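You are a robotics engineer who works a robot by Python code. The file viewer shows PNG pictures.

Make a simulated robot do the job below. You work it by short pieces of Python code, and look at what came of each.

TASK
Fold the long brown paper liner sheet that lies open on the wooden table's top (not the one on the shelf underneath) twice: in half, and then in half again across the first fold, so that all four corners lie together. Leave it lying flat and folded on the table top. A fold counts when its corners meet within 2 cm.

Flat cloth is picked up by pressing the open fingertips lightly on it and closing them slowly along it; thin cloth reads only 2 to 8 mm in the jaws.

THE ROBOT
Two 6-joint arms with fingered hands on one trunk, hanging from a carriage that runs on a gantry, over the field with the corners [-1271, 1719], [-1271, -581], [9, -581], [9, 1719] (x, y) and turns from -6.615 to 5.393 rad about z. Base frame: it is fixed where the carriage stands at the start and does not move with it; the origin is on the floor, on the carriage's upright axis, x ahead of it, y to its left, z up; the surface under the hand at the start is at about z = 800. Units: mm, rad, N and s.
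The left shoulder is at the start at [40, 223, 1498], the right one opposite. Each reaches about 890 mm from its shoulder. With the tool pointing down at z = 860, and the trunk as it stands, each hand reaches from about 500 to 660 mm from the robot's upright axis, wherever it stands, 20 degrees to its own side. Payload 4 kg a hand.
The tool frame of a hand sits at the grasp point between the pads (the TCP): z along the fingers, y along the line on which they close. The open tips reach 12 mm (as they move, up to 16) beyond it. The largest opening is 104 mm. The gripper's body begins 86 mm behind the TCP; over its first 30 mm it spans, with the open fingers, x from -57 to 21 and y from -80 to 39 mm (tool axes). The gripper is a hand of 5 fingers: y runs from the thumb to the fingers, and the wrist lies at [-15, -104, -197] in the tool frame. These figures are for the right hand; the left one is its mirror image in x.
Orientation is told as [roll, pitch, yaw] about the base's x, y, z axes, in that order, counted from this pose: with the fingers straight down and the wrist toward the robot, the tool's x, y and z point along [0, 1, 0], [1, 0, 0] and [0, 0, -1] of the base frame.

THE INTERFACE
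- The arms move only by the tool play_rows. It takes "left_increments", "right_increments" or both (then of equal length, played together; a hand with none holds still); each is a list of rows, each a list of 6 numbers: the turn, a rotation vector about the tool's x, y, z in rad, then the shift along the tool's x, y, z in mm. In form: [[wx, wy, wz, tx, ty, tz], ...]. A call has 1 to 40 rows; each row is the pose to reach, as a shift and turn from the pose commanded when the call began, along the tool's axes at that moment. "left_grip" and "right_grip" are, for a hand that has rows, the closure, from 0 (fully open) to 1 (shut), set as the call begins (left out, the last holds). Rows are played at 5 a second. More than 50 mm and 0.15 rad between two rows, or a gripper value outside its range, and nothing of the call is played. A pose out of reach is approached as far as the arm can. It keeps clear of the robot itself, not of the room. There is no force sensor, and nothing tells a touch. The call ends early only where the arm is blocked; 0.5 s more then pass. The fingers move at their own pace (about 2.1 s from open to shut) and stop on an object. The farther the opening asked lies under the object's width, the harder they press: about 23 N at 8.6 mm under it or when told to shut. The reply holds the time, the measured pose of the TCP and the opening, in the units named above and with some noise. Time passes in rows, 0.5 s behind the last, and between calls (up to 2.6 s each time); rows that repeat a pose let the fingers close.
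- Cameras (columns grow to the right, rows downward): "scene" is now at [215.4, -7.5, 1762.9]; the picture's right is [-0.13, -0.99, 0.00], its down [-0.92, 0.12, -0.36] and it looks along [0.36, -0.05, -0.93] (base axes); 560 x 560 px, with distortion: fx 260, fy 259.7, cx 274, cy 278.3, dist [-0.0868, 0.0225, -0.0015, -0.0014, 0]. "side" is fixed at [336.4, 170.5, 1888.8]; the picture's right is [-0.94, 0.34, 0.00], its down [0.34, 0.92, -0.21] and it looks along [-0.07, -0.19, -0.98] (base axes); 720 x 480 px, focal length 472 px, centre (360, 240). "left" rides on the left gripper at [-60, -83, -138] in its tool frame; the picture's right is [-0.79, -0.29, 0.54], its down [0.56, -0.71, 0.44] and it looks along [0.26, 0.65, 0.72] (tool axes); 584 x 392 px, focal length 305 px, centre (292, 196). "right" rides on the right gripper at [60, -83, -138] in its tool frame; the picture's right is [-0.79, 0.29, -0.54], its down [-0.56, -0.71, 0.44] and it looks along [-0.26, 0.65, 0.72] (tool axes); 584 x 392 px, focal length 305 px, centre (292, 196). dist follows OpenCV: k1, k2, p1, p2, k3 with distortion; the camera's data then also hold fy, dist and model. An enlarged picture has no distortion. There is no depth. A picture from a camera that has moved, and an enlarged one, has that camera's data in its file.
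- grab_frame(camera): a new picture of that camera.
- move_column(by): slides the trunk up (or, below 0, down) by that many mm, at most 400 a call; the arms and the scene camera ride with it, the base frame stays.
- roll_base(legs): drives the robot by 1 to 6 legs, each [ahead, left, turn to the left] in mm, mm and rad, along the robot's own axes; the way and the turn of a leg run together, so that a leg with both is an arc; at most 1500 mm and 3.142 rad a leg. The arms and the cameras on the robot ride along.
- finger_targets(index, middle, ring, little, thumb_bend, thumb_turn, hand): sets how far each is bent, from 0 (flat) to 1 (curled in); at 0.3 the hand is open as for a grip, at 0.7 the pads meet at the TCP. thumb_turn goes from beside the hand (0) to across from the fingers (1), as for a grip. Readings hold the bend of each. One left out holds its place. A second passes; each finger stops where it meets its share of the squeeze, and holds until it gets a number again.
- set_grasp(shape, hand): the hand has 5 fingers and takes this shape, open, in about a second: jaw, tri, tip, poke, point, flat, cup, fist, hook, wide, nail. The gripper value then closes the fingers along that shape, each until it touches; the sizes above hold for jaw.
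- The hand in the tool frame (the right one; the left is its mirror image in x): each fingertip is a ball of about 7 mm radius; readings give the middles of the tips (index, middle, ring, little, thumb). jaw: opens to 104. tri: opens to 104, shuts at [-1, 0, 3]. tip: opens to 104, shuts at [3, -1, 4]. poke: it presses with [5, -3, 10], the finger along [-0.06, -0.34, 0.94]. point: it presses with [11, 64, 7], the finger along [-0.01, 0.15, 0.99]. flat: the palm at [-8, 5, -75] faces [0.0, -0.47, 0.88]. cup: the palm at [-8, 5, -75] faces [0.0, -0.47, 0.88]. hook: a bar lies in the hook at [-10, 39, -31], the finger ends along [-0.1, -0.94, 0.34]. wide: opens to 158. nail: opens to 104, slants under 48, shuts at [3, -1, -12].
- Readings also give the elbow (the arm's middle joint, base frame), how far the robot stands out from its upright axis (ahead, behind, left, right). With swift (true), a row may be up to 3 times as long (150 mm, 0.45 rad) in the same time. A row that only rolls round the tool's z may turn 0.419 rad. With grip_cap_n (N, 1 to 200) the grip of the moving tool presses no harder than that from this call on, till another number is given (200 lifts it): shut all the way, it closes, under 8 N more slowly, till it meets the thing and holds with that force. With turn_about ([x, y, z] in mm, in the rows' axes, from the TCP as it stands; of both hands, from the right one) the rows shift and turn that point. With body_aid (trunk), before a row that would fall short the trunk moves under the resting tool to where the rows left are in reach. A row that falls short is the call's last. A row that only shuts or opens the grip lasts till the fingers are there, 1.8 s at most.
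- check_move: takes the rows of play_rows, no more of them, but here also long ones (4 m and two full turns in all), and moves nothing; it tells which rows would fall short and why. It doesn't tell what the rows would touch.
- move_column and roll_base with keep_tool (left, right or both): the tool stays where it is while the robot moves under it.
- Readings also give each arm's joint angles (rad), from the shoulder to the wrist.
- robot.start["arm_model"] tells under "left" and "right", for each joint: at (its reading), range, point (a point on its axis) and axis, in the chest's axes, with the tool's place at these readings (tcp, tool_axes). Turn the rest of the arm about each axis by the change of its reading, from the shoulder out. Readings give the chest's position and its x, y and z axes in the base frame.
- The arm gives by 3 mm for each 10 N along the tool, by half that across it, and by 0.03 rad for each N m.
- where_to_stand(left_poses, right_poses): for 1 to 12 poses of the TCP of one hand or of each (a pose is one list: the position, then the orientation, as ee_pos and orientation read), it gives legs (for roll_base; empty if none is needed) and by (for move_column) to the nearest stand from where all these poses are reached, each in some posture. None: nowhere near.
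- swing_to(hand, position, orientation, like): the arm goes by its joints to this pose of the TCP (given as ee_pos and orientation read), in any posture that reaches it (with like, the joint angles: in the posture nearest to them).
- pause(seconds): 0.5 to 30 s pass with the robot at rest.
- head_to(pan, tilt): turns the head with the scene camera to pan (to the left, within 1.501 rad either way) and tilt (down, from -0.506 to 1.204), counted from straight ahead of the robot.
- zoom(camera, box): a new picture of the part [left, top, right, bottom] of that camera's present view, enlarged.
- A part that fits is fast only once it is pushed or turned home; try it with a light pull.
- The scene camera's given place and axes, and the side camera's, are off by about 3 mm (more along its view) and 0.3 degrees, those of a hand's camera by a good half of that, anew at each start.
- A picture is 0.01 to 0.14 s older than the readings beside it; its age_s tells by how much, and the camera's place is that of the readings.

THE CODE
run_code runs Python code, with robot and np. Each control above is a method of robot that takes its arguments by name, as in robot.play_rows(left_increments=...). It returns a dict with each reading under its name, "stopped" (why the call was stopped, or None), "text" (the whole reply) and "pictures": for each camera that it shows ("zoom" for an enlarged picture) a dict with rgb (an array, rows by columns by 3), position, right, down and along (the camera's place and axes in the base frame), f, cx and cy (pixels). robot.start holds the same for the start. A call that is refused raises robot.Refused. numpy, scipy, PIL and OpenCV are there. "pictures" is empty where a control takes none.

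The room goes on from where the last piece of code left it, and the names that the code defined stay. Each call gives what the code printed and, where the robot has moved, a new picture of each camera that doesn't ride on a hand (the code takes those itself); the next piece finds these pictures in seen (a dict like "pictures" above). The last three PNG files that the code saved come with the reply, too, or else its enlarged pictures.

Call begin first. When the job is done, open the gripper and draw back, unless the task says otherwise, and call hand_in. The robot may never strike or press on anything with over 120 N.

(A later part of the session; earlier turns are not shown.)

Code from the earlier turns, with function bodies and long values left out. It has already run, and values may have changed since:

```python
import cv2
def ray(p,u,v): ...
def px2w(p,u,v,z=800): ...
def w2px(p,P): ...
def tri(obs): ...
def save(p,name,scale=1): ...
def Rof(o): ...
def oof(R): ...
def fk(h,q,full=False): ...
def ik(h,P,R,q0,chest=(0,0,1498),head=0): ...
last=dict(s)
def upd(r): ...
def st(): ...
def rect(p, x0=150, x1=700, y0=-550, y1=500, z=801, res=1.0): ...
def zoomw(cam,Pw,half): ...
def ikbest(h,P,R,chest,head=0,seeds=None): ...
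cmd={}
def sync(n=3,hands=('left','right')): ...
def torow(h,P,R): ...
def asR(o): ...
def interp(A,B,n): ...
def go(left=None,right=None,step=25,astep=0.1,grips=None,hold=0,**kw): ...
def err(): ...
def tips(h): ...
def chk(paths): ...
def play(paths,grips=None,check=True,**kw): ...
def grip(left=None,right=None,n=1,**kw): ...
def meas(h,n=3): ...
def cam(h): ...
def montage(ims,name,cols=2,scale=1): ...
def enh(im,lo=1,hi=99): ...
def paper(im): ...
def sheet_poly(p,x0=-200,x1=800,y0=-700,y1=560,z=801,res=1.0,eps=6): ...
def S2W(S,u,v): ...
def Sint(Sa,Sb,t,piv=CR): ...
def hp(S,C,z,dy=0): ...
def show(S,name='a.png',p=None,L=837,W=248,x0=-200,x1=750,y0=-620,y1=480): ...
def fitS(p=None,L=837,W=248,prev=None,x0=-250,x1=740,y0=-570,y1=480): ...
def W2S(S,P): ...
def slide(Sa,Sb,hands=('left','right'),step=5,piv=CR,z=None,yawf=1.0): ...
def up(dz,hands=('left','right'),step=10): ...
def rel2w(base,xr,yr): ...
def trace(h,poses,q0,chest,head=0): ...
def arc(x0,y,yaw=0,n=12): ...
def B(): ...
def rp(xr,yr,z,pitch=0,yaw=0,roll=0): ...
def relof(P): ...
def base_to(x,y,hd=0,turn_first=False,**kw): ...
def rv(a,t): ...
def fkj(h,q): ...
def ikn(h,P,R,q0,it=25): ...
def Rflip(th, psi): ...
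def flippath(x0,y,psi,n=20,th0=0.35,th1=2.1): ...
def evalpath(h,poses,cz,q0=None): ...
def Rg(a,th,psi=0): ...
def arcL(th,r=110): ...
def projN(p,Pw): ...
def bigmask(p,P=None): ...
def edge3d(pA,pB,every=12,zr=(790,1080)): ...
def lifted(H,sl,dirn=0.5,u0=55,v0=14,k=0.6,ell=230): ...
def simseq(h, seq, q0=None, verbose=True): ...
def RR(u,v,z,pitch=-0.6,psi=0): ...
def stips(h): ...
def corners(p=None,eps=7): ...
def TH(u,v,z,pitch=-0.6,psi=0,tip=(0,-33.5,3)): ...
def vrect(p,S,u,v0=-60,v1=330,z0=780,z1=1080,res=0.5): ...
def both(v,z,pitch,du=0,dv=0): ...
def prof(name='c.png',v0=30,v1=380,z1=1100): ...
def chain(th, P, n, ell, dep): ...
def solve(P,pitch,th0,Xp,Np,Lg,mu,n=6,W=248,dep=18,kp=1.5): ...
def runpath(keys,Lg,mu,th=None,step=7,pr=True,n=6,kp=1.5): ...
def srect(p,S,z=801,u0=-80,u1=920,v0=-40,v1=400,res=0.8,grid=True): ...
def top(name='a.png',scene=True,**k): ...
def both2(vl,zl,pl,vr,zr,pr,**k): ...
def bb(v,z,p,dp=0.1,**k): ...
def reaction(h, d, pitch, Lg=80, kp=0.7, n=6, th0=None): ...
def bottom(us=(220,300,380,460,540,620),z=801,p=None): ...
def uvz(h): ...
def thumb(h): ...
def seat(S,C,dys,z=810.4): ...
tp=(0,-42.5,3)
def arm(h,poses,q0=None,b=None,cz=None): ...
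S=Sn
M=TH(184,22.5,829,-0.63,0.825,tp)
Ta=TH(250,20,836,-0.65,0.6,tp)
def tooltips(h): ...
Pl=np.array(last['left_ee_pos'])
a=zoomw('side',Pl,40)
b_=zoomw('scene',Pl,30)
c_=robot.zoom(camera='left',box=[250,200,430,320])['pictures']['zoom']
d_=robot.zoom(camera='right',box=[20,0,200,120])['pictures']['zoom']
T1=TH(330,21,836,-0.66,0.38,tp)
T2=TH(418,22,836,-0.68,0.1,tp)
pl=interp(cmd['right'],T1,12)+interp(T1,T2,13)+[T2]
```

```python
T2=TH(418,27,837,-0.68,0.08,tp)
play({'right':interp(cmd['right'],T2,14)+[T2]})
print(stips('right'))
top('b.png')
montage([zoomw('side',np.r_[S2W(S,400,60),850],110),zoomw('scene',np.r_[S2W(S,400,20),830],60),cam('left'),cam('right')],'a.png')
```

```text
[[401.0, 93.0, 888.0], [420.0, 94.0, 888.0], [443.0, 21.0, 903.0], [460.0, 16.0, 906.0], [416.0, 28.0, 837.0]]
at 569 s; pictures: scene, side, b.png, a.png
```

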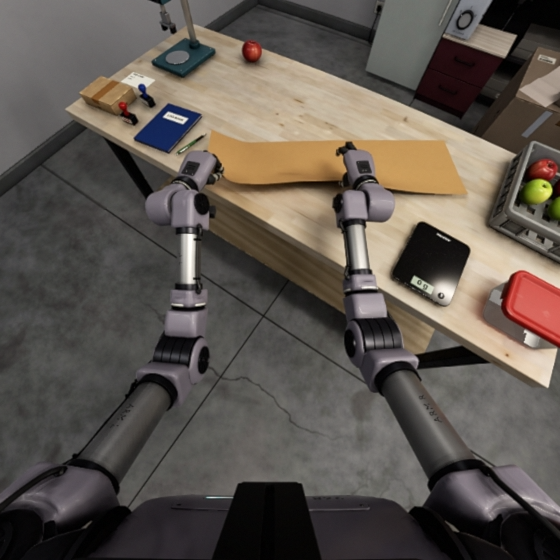

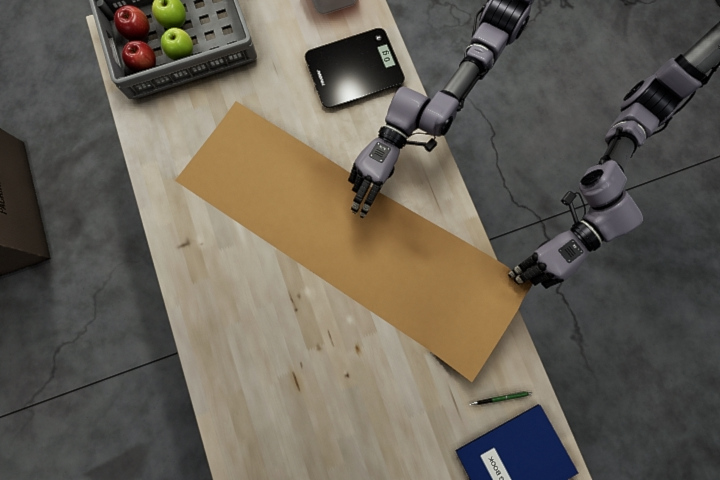

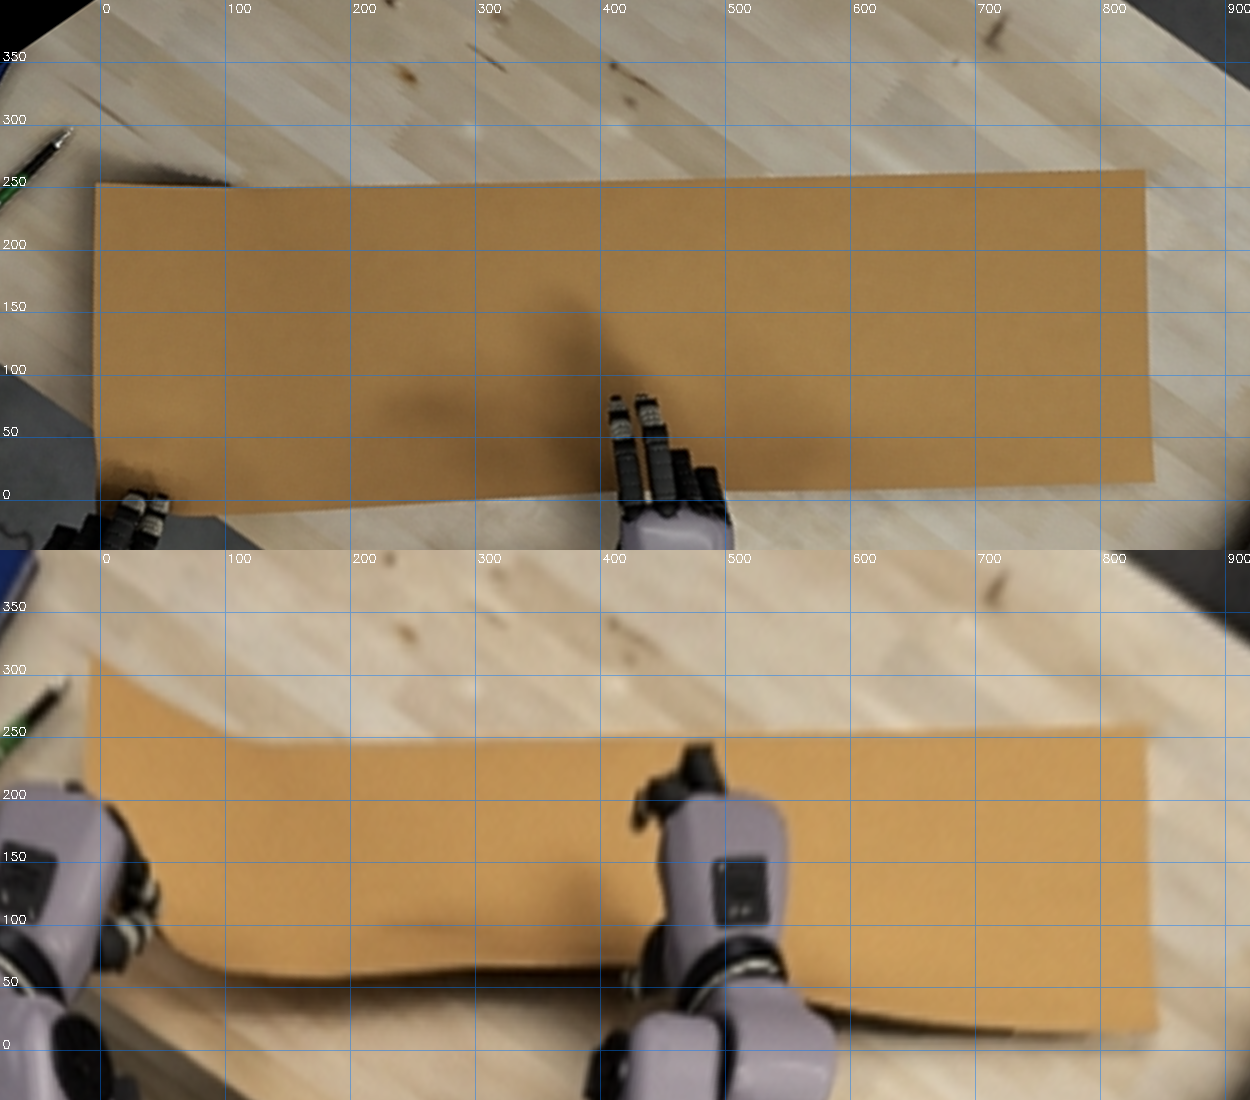

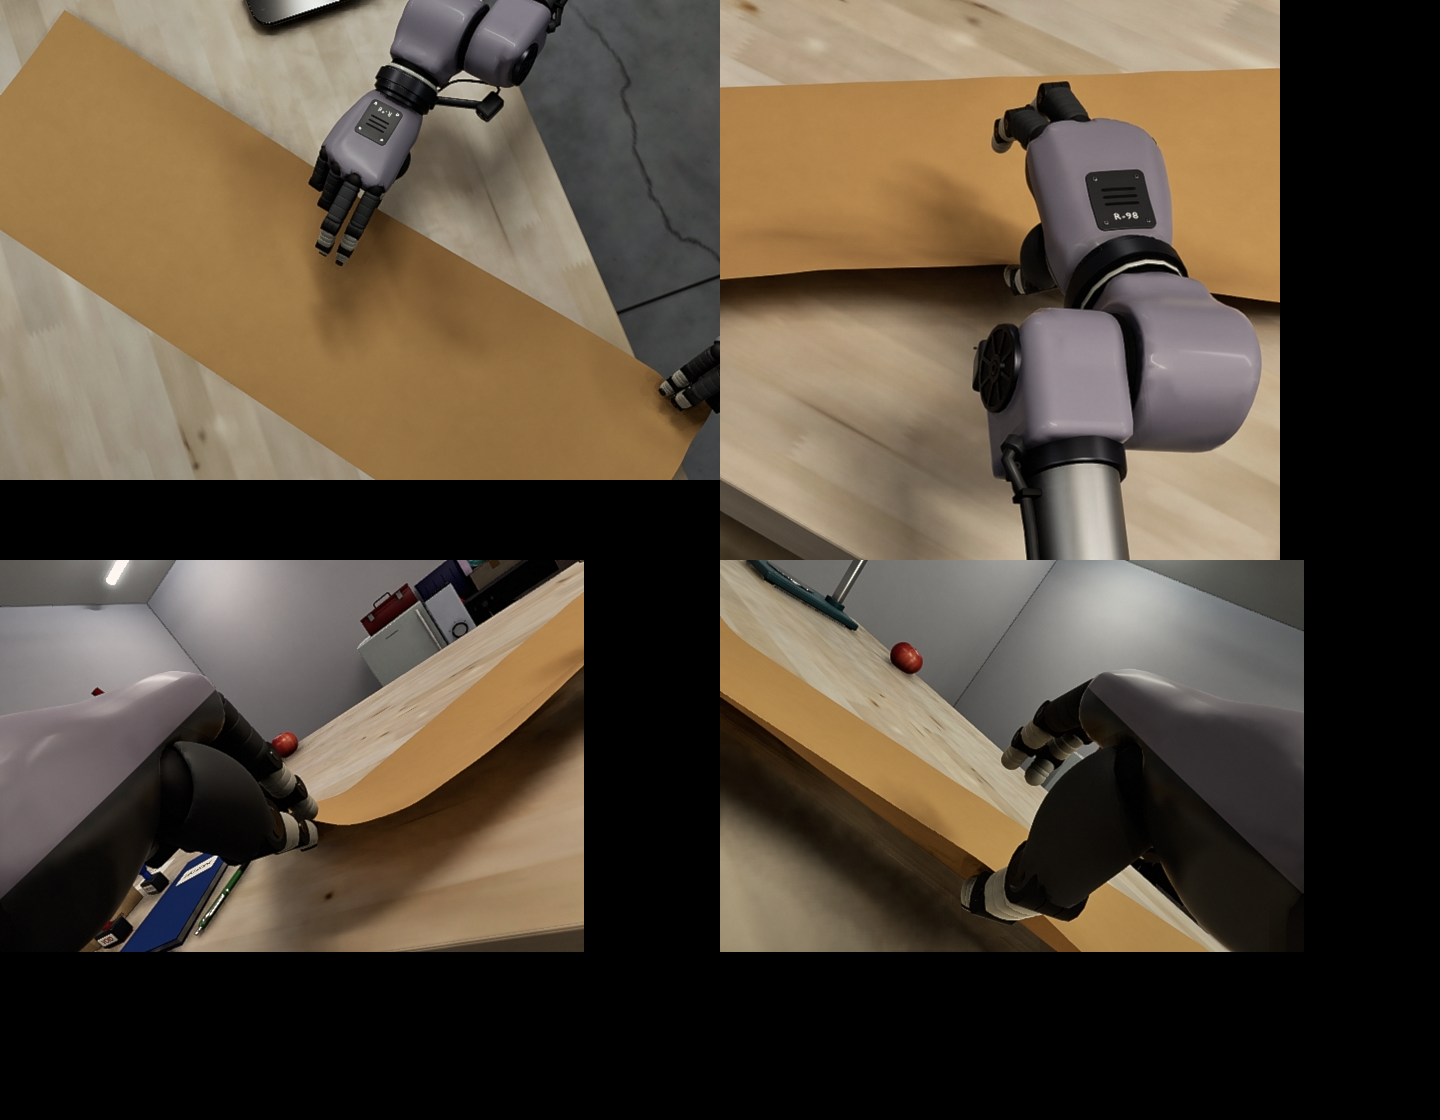

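```python
print(tooltips('right'))
S_old=S.copy(); o=S2W(S_old,3.0,-2.0); S=np.array([o[0],o[1],S_old[2]+0.02]); print(S,thumb('right'),thumb('left'))
t0=thumb('right'); L0=cmd['left']
pr=[];pl=[]
zs=np.linspace(837,880,8)[1:]
vdir=np.r_[np.cos(S[2]),np.sin(S[2]),0]
for k,z in enumerate(zs):
    H=z+7-801; s=0.68*(H*H-43**2)/230
    pr.append(TH(t0[0],t0[1]+s,z,-0.68+0.01*(k+1),0.05,tp))
    pl.append((L0[0]+vdir*s*0.8+[0,0,0.5*(k+1)],L0[1]))
play({'right':pr,'left':pl})
print(thumb('right'))
top('b.png')
montage([zoomw('side',np.r_[S2W(S,400,60),850],110),zoomw('scene',np.r_[S2W(S,400,60),850],130),cam('left'),cam('right')],'a.png')
```

```text
[[  9.9  41.9   4.1]
 [ -9.5  41.9   4.2]
 [-25.8  -6.9 -54.8]
 [-41.9  -9.8 -60.5]
 [ -0.3 -41.1   2.9]]
[-69.591 188.122   0.635] [413.955  22.186 836.81 ] [ 55.337  15.491 890.869]
[412.868  40.895 881.981]
at 571 s; pictures: scene, side, b.png, a.png
```

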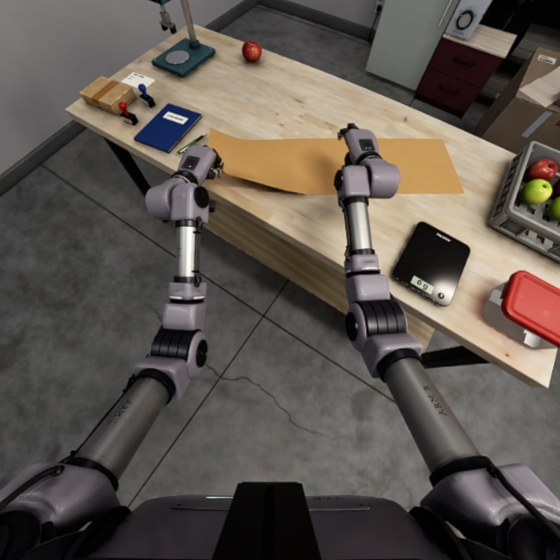

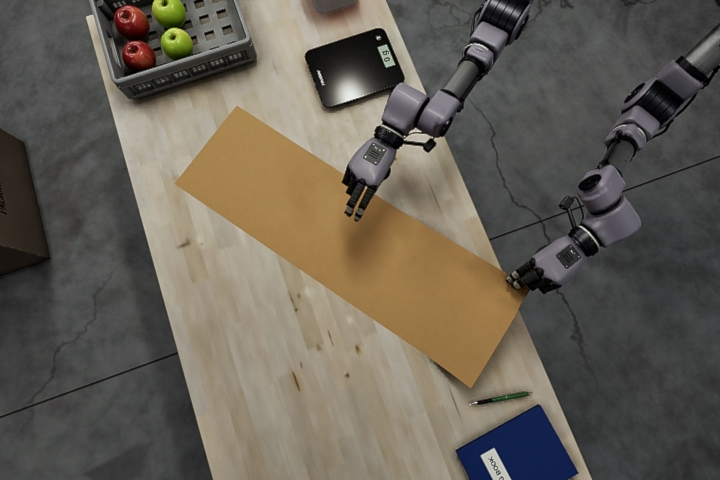

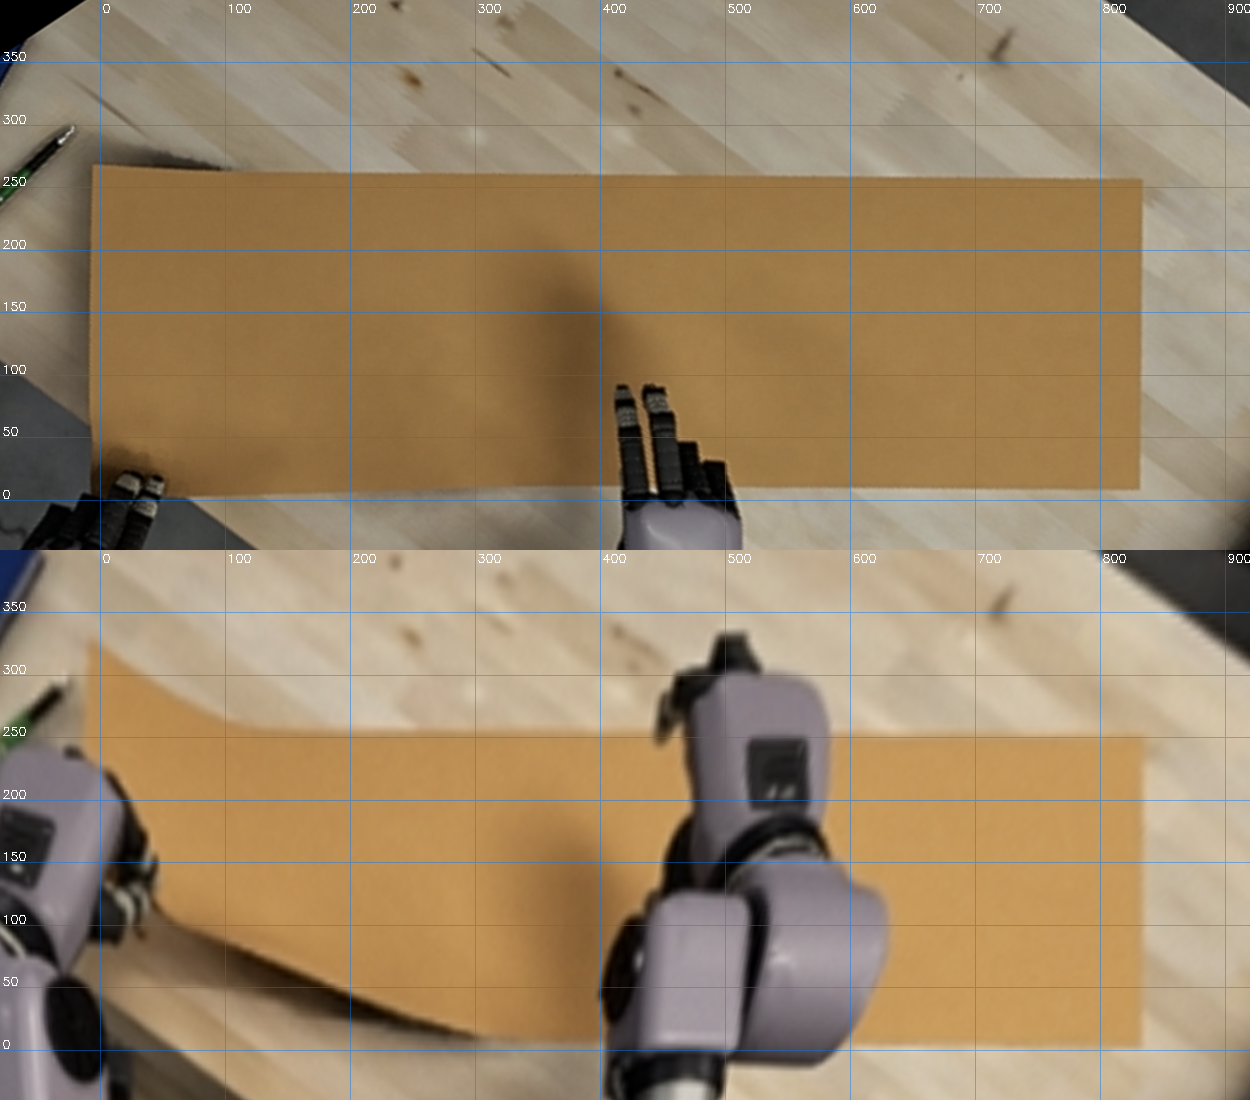

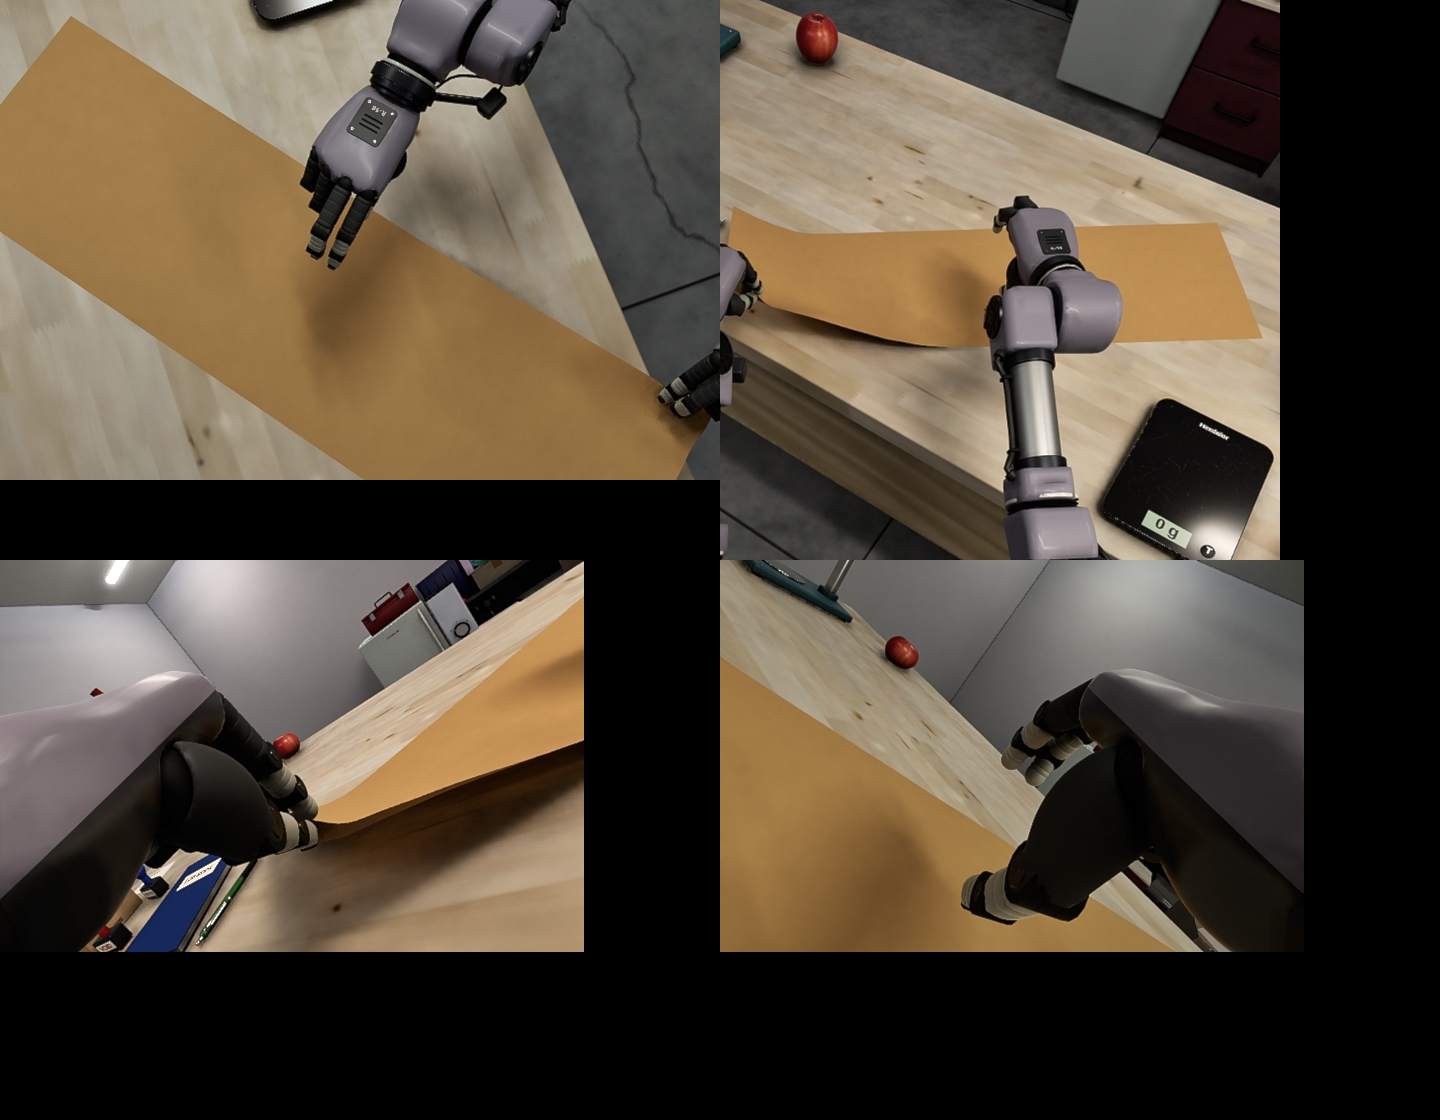

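```python
go(right=rp(600,-270,1000,-0.5,0),step=25)
upd(robot.set_grasp(shape='tip',hand='right'))
print(tooltips('right'))
for g in (0.35,0.5,0.62,0.74,0.86,1.0):
    grip(right=g,n=3,grip_cap_n=6); print(g,last['right_gripper_width'],tooltips('right')[[0,1,4]].tolist())
grip(right=1.0,n=5); print(tooltips('right'))
import time
montage([cam('right'),zoomw('side',np.array(last['right_ee_pos']),60)],'a.png')
```

```text
[[ 10.7  56.5   3.3]
 [ -9.8  -4.4 -45.1]
 [-25.8  -6.9 -54.8]
 [-41.9  -9.8 -60.5]
 [ -0.5 -59.    1.1]]
0.35 68.3 [[8.6, 39.5, 4.1], [-10.9, -3.9, -47.1], [-0.2, -41.1, 3.5]]
0.5 51.7 [[8.4, 31.2, 4.5], [-9.9, -3.9, -47.8], [0.0, -34.0, 3.2]]
0.62 39.1 [[7.6, 26.8, 3.7], [-9.9, -3.9, -47.8], [-0.4, -28.2, 3.2]]
0.74 26.3 [[7.1, 19.9, 3.7], [-9.7, -4.1, -47.0], [0.1, -22.6, 2.9]]
0.86 13.7 [[6.6, 12.2, 4.6], [-10.4, -3.9, -48.2], [0.3, -13.0, 2.0]]
1.0 0.2 [[6.0, 4.4, 4.4], [-9.8, -2.6, -51.4], [-1.2, -2.8, 1.9]]
[[  6.    4.4   4.4]
 [-10.1  -2.6 -58.9]
 [-27.5  -3.6 -66.3]
 [-43.1  -7.  -71.7]
 [ -1.2  -2.8   1.9]]
at 585 s; pictures: scene, side, a.png
```

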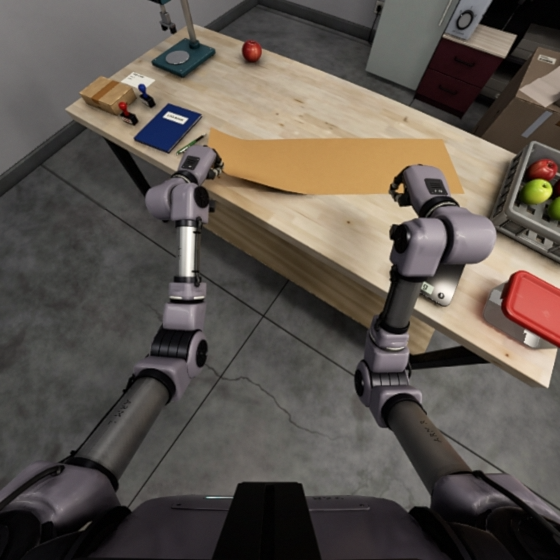

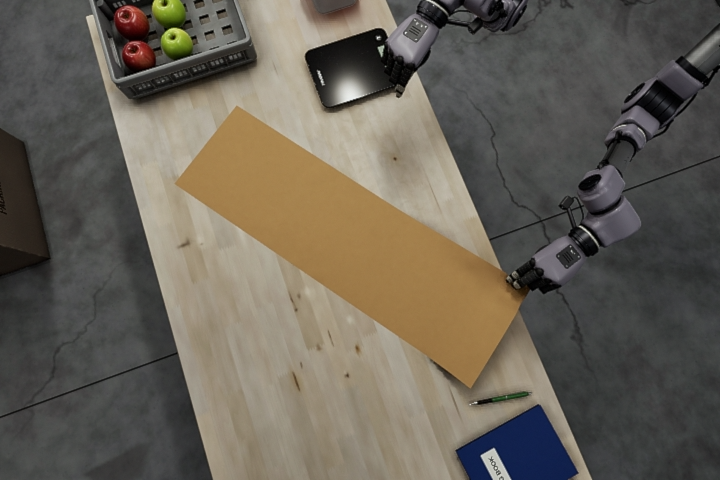

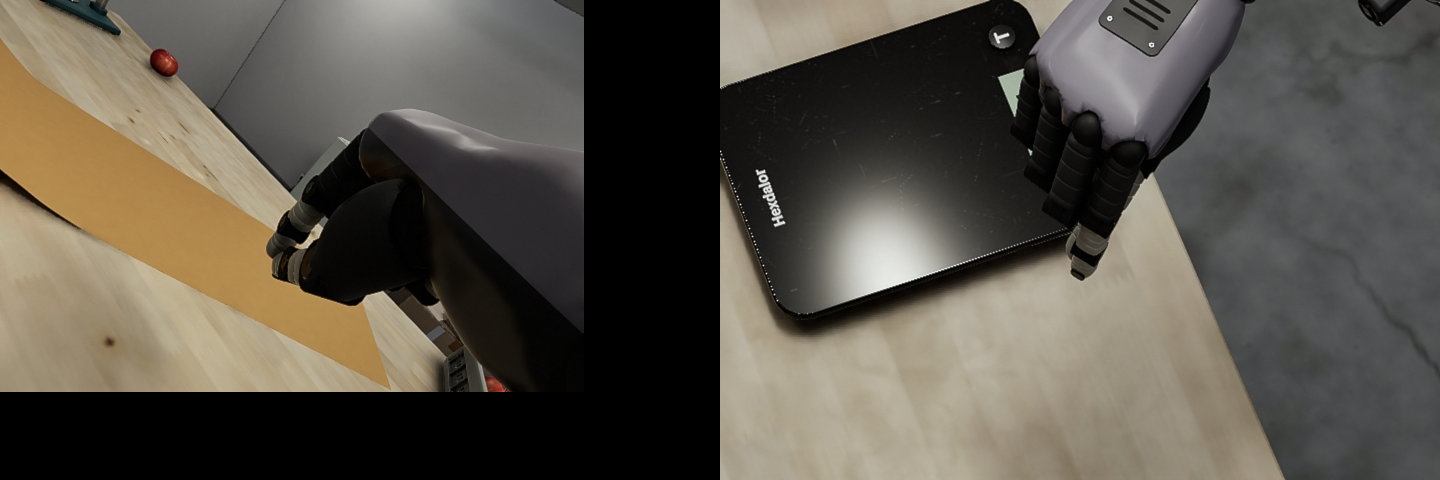

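```python
upd(robot.set_grasp(shape='tri',hand='right'))
b=B(); r=base_to(b[0]-112,b[1]-5,b[2]); print(r['stopped']); st()
Sf,dim=fitS(prev=S,x0=-300); print(Sf,dim)
montage([cam('side'),cam('scene'),cam('left')],'a.png')
```

```text
None
left [-123.1, 156.2, 903.5] [0.0, -0.653, 0.276] w 0.0 q [0.628, -0.117, 0.0, 1.332, 0.318, -0.721, -0.401]
right [-23.9, -286.9, 997.9] [0.004, -0.505, 0.59] w 98.4 q [0.417, 0.003, 0.0, 2.105, 0.007, -1.372, 0.003]
base [-674.6, -392.5, 0.585] chest [-671.6, -394.5, 1188.0] t 588.9
[-187.78   187.241    0.742] (852.3477172851562, 272.7291259765625)
at 589 s; pictures: scene, side, a.png
```

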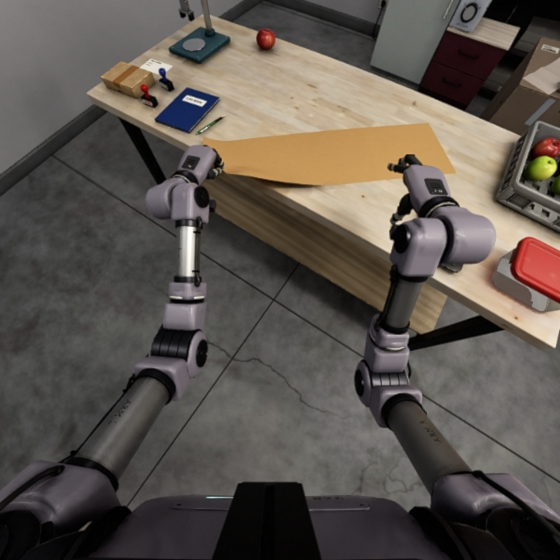

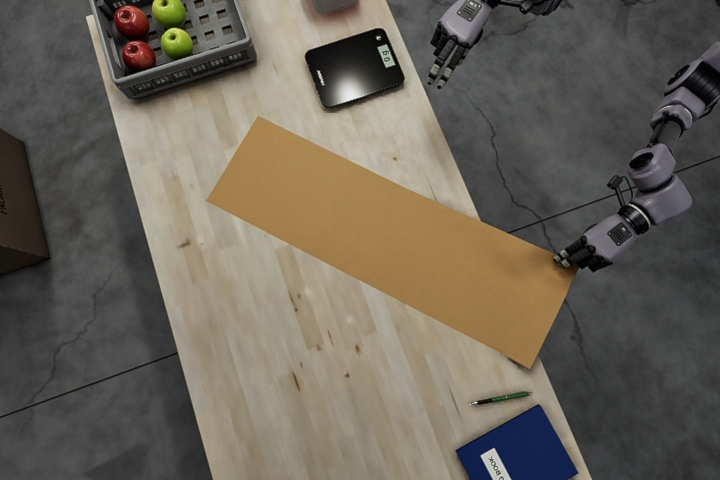

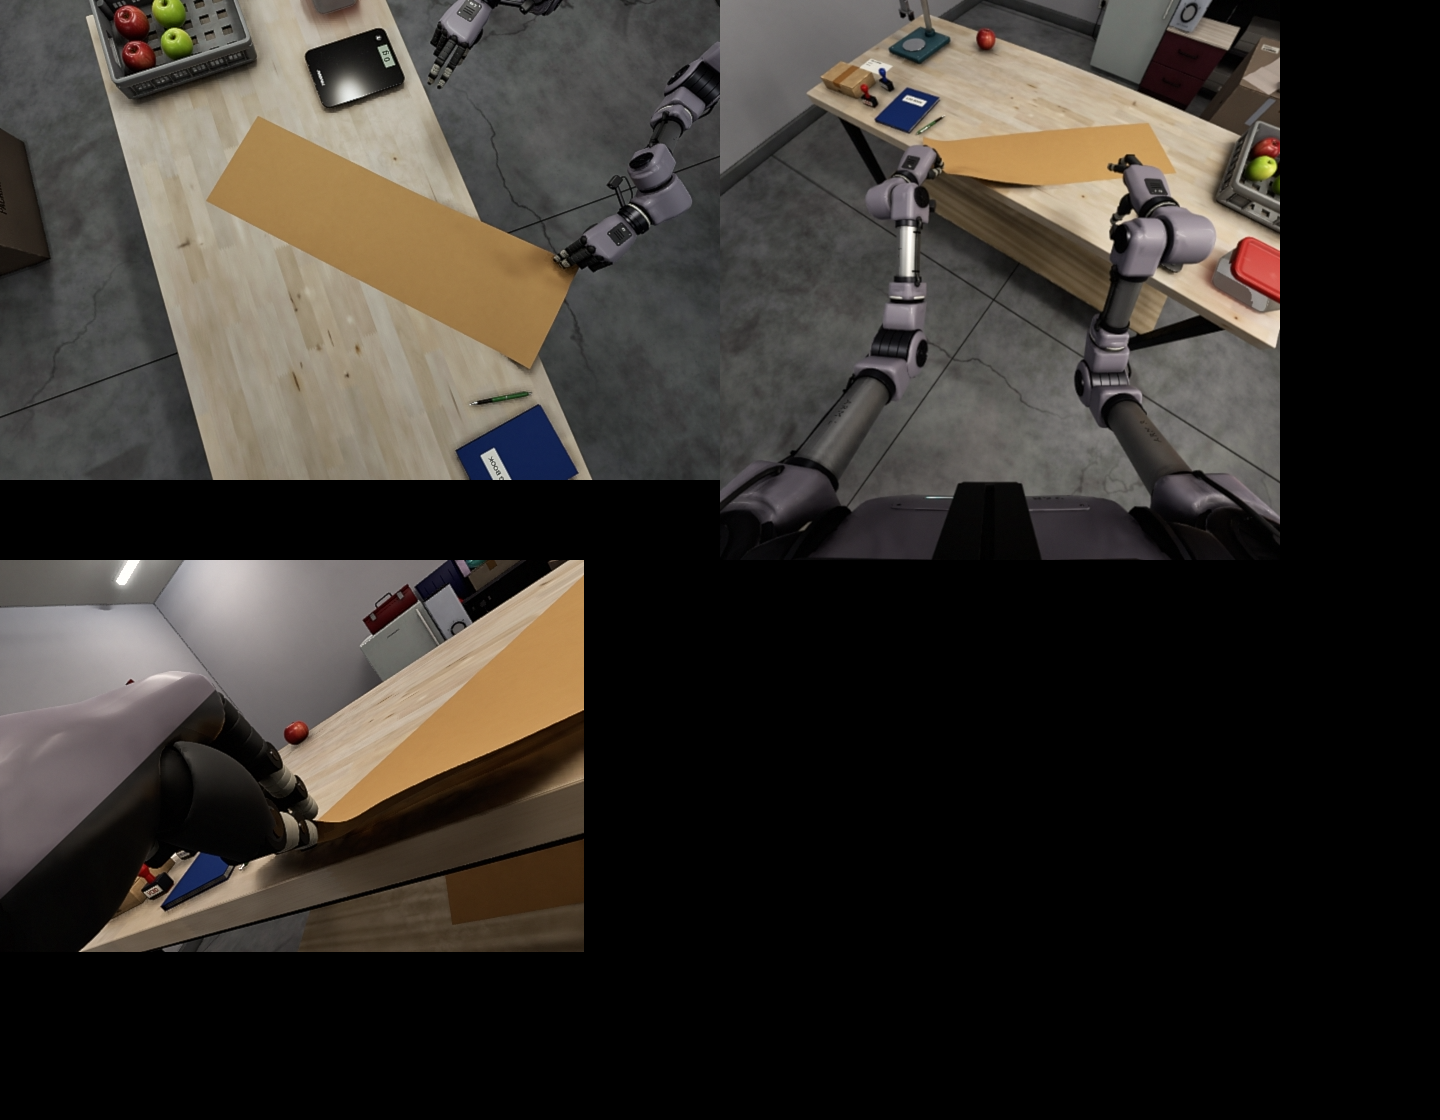

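```python
P,R=cmd['left']
go(left=(P+[-12,0,-55],R),step=8)
play({'left':[cmd['left']]*4},{'left':0.5},check=False)
P,R=cmd['left']
go(left=(P+[-8,0,-45],R),step=8)
P,R=cmd['left']
go(left=(P+[-75,-35,-5],R),step=12,hold=2)
P,R=cmd['left']
go(left=(P+[-20,0,180],R),step=30,hold=2)
st()
Sf,dim=fitS(prev=S,x0=-300); print(Sf,dim); S=Sf
top('b.png')
montage([cam('side'),cam('scene')],'a.png')
```

```text
left [-237.6, 118.9, 979.3] [0.0, -0.65, 0.279] w 51.6 q [0.422, -0.075, 0.0, 1.953, 0.279, -1.121, -0.269]
right [-24.0, -287.1, 997.8] [0.004, -0.505, 0.59] w 98.4 q [0.417, 0.003, 0.0, 2.105, 0.007, -1.372, 0.003]
base [-674.6, -392.5, 0.585] chest [-671.7, -394.6, 1188.0] t 598.6
[-176.324  189.876    0.737] (836.5042114257812, 247.7447509765625)
at 599 s; pictures: scene, side, b.png, a.png
```

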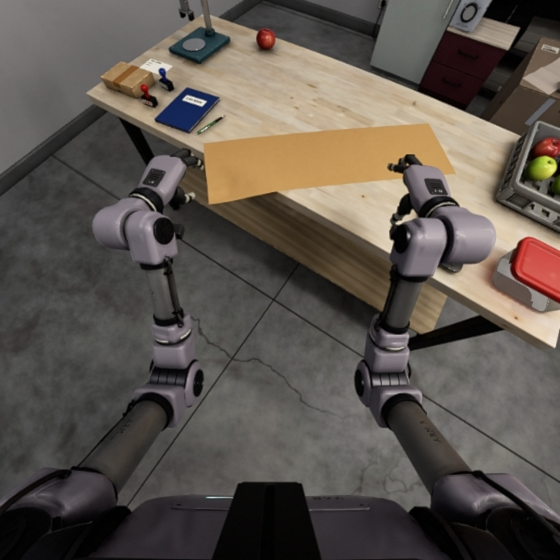

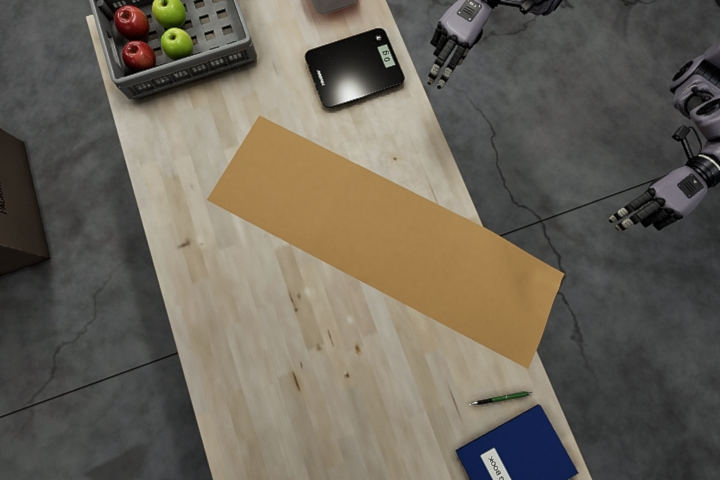

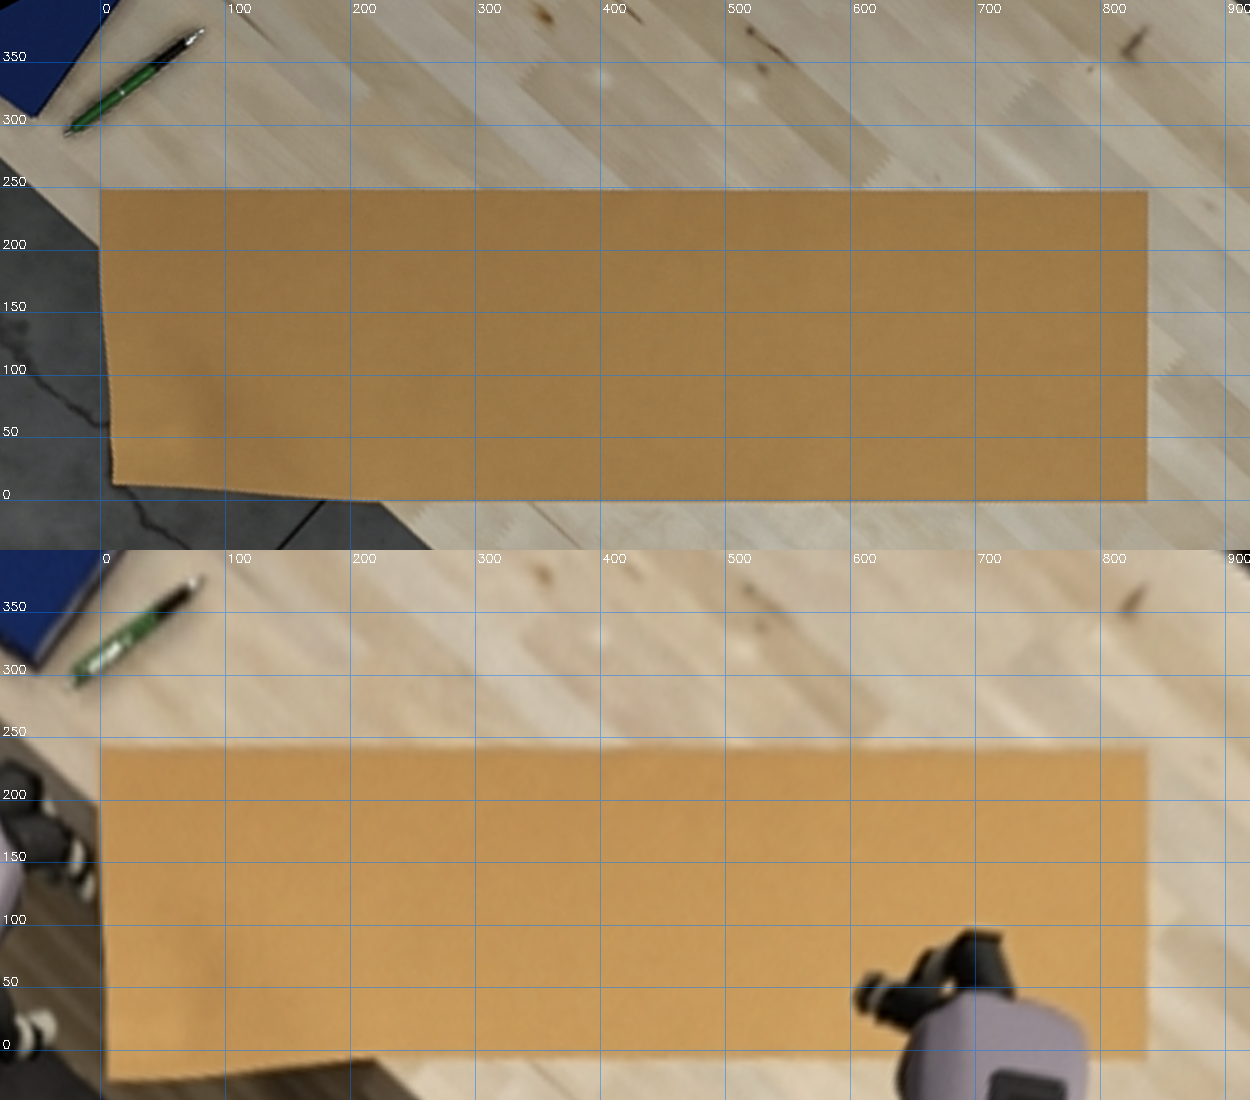

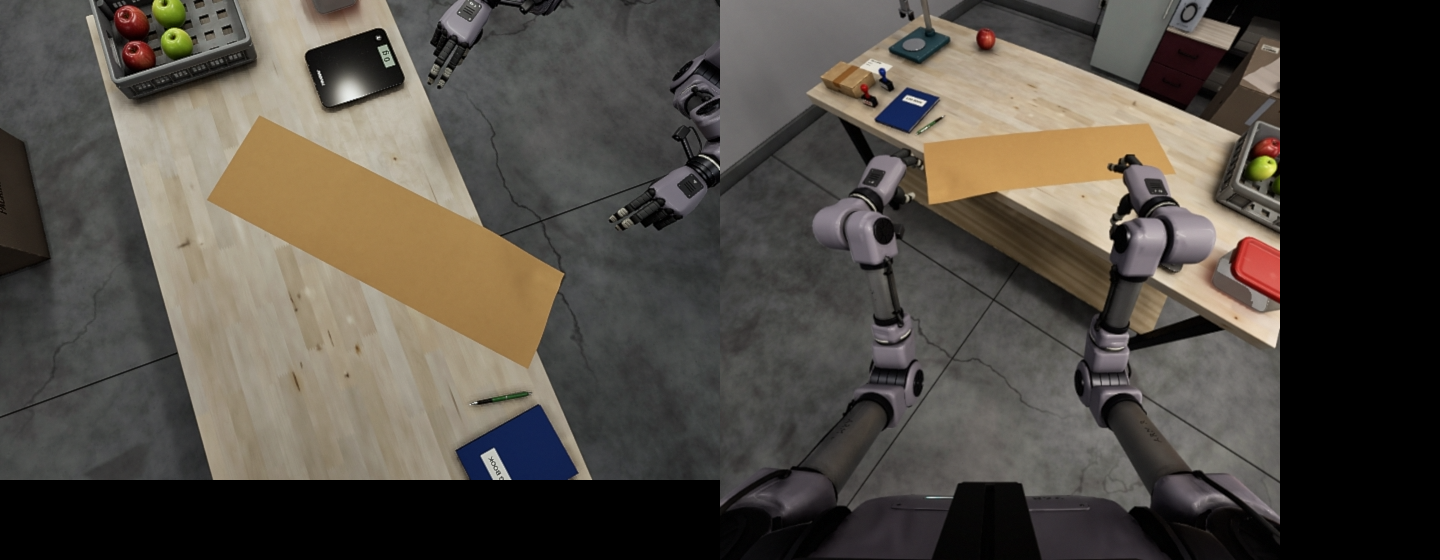

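```python
upd(robot.move_column(by=160)); sync()
go(left=rp(560,260,1130,-0.5,0),right=rp(480,-280,1130,-0.3,0),step=30)
tb=S2W(S,-625,-126); print(tb)
r=base_to(-760,B()[1],B()[2]); print(r['stopped'])
r=base_to(tb[0],tb[1],S[2]-np.pi/2); print(r['stopped']); st()
print(W2S(S,B()[:2]))
```

```text
[-689.574  568.13 ]
None
None
left [-127.3, 326.5, 1129.8] [-0.005, -0.502, -0.85] w 51.6 q [0.276, -0.045, 0.0, 2.222, -0.019, -1.349, -0.03]
right [-583.3, 29.5, 1128.6] [0.004, -0.304, -0.846] w 98.4 q [0.241, 0.063, 0.0, 2.435, 0.051, -1.726, 0.051]
base [-692.7, 571.7, -0.846] chest [-694.1, 572.2, 1349.8] t 617.2
(np.float64(-629.7445948224492), np.float64(-125.91692782191627))
at 617 s; pictures: scene, side
```

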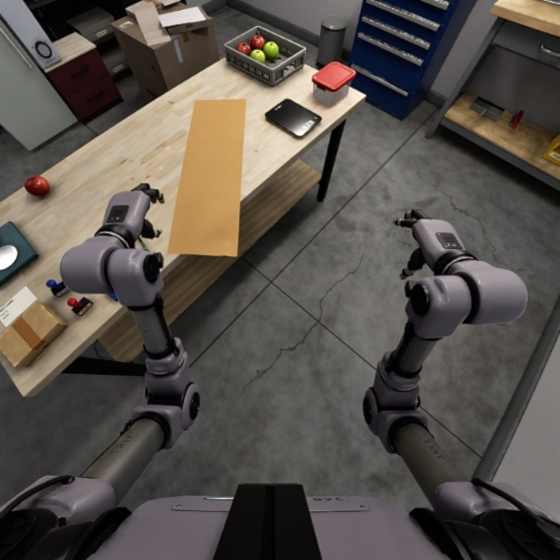

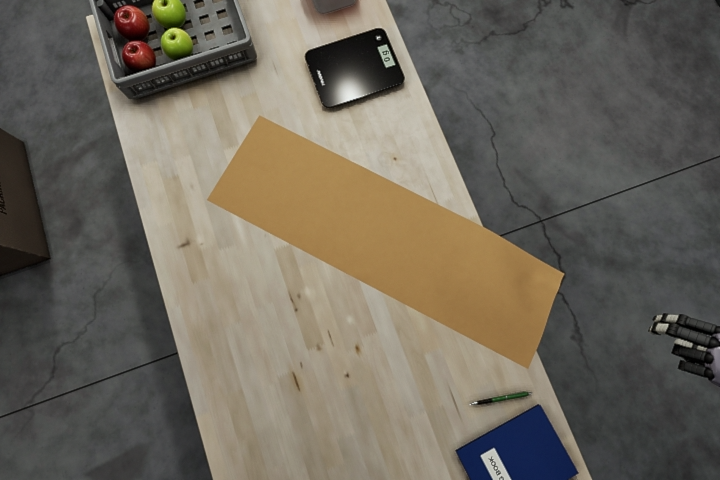

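```python
def runL(keys,W=837,n=20,Lg=80,mu=0.3,step=20,kp=1.5,th=None,dep=18):
    if th is None:
        th=np.ones(n)*np.pi/2; th[:4]=[0.75,0.85,1.1,1.4]
    X=chain(th,keys[0][:2],n,W/n,dep);N=np.zeros(n+1); out=[]
    for _ in range(3): th,X,N=solve(keys[0][:2],keys[0][2],th,X,N,Lg,mu,n=n,W=W,kp=kp,dep=dep)
    for A,Bk in zip(keys[:-1],keys[1:]):
        A=np.array(A,float);Bk=np.array(Bk,float); m=int(max(np.linalg.norm((Bk-A)[:2])/step,abs(Bk[2]-A[2])/0.1))+1
        for t in np.arange(1,m+1)/m:
            c=A+(Bk-A)*t; th,X,N=solve(c[:2],c[2],th,X,N,Lg,mu,n=n,W=W,kp=kp,dep=dep)
        print(Bk,'top',X[0].round(),'far',X[-1].round(),'clamp',round(np.degrees(th[0]+Bk[2])),'hinge',np.degrees(np.diff(th)).round()[:14]); out.append(X)
    return th,out
t=time.time()
keys=[(45,890,-0.65),(46,891,-0.65),(100,950,-0.35),(170,1000,0.0),(260,1030,0.35),(380,1040,0.6),(520,1030,0.75),(660,990,0.8),(760,940,0.8),(800,890,0.78),(815,860,0.75)]
th,out=runL(keys); print(time.time()-t)
im=np.full((400,1000,3),255,np.uint8)
for X in out: cv2.polylines(im,[np.stack([X[:,0]+50,1150-X[:,1]],-1).astype(np.int32)],False,(0,0,0),1)
save(im,'a.png')
```

```text
[ 46.   891.    -0.65] top [ 34. 904.] far [837. 801.] clamp 4 hinge [ 7. 10. 11. 11.  8.  1. -0. -0. -0.  0.  0. -0. -0.  0.]
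[100.   950.    -0.35] top [ 95. 967.] far [837. 801.] clamp -2 hinge [ 2. 10. 17. 21. 18.  6.  0. -0. -0.  0.  0. -0. -0.  0.]
[ 170. 1000.    0.] top [ 170. 1018.] far [837. 801.] clamp -1 hinge [ 1.  6. 13. 21. 26. 20.  4. -0. -0. -0.  0.  0. -0. -0.]
[ 260.   1030.      0.35] top [ 266. 1047.] far [837. 801.] clamp 0 hinge [ 0.  3.  9. 19. 30. 32. 18.  1. -0. -0.  0.  0. -0. -0.]
[ 380.  1040.     0.6] top [ 390. 1055.] far [838. 801.] clamp 0 hinge [-2. -2.  1. 11. 26. 40. 38. 13.  0. -0. -0.  0.  0. -0.]
[ 520.   1030.      0.75] top [ 532. 1043.] far [839. 801.] clamp 1 hinge [-3. -7. -7. -2.  9. 28. 49. 49. 16.  0. -0. -0.  0.  0.]
[660.  990.    0.8] top [ 672. 1003.] far [840. 801.] clamp 4 hinge [ -1.  -9. -14. -14.  -8.   5.  27.  55.  64.  27.   1.  -0.  -0.   0.]
[760.  940.    0.8] top [771. 955.] far [840. 801.] clamp 10 hinge [  5.  -7. -16. -23. -23. -15.  -1.  20.  53.  81.  52.   2.  -1.  -0.]
[800.   890.     0.78] top [812. 904.] far [840. 801.] clamp 5 hinge [ -1. -11. -18. -19. -17. -13.  -2.  16.  44.  76.  64.  12.  -0.  -0.]
[815.   860.     0.75] top [828. 873.] far [840. 801.] clamp -2 hinge [ -9. -16. -17.  -9. -14. -11.  -0.  17.  44.  75.  63.  12.  -0.  -0.]
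41.20985507965088
at 617 s; pictures: a.png
```

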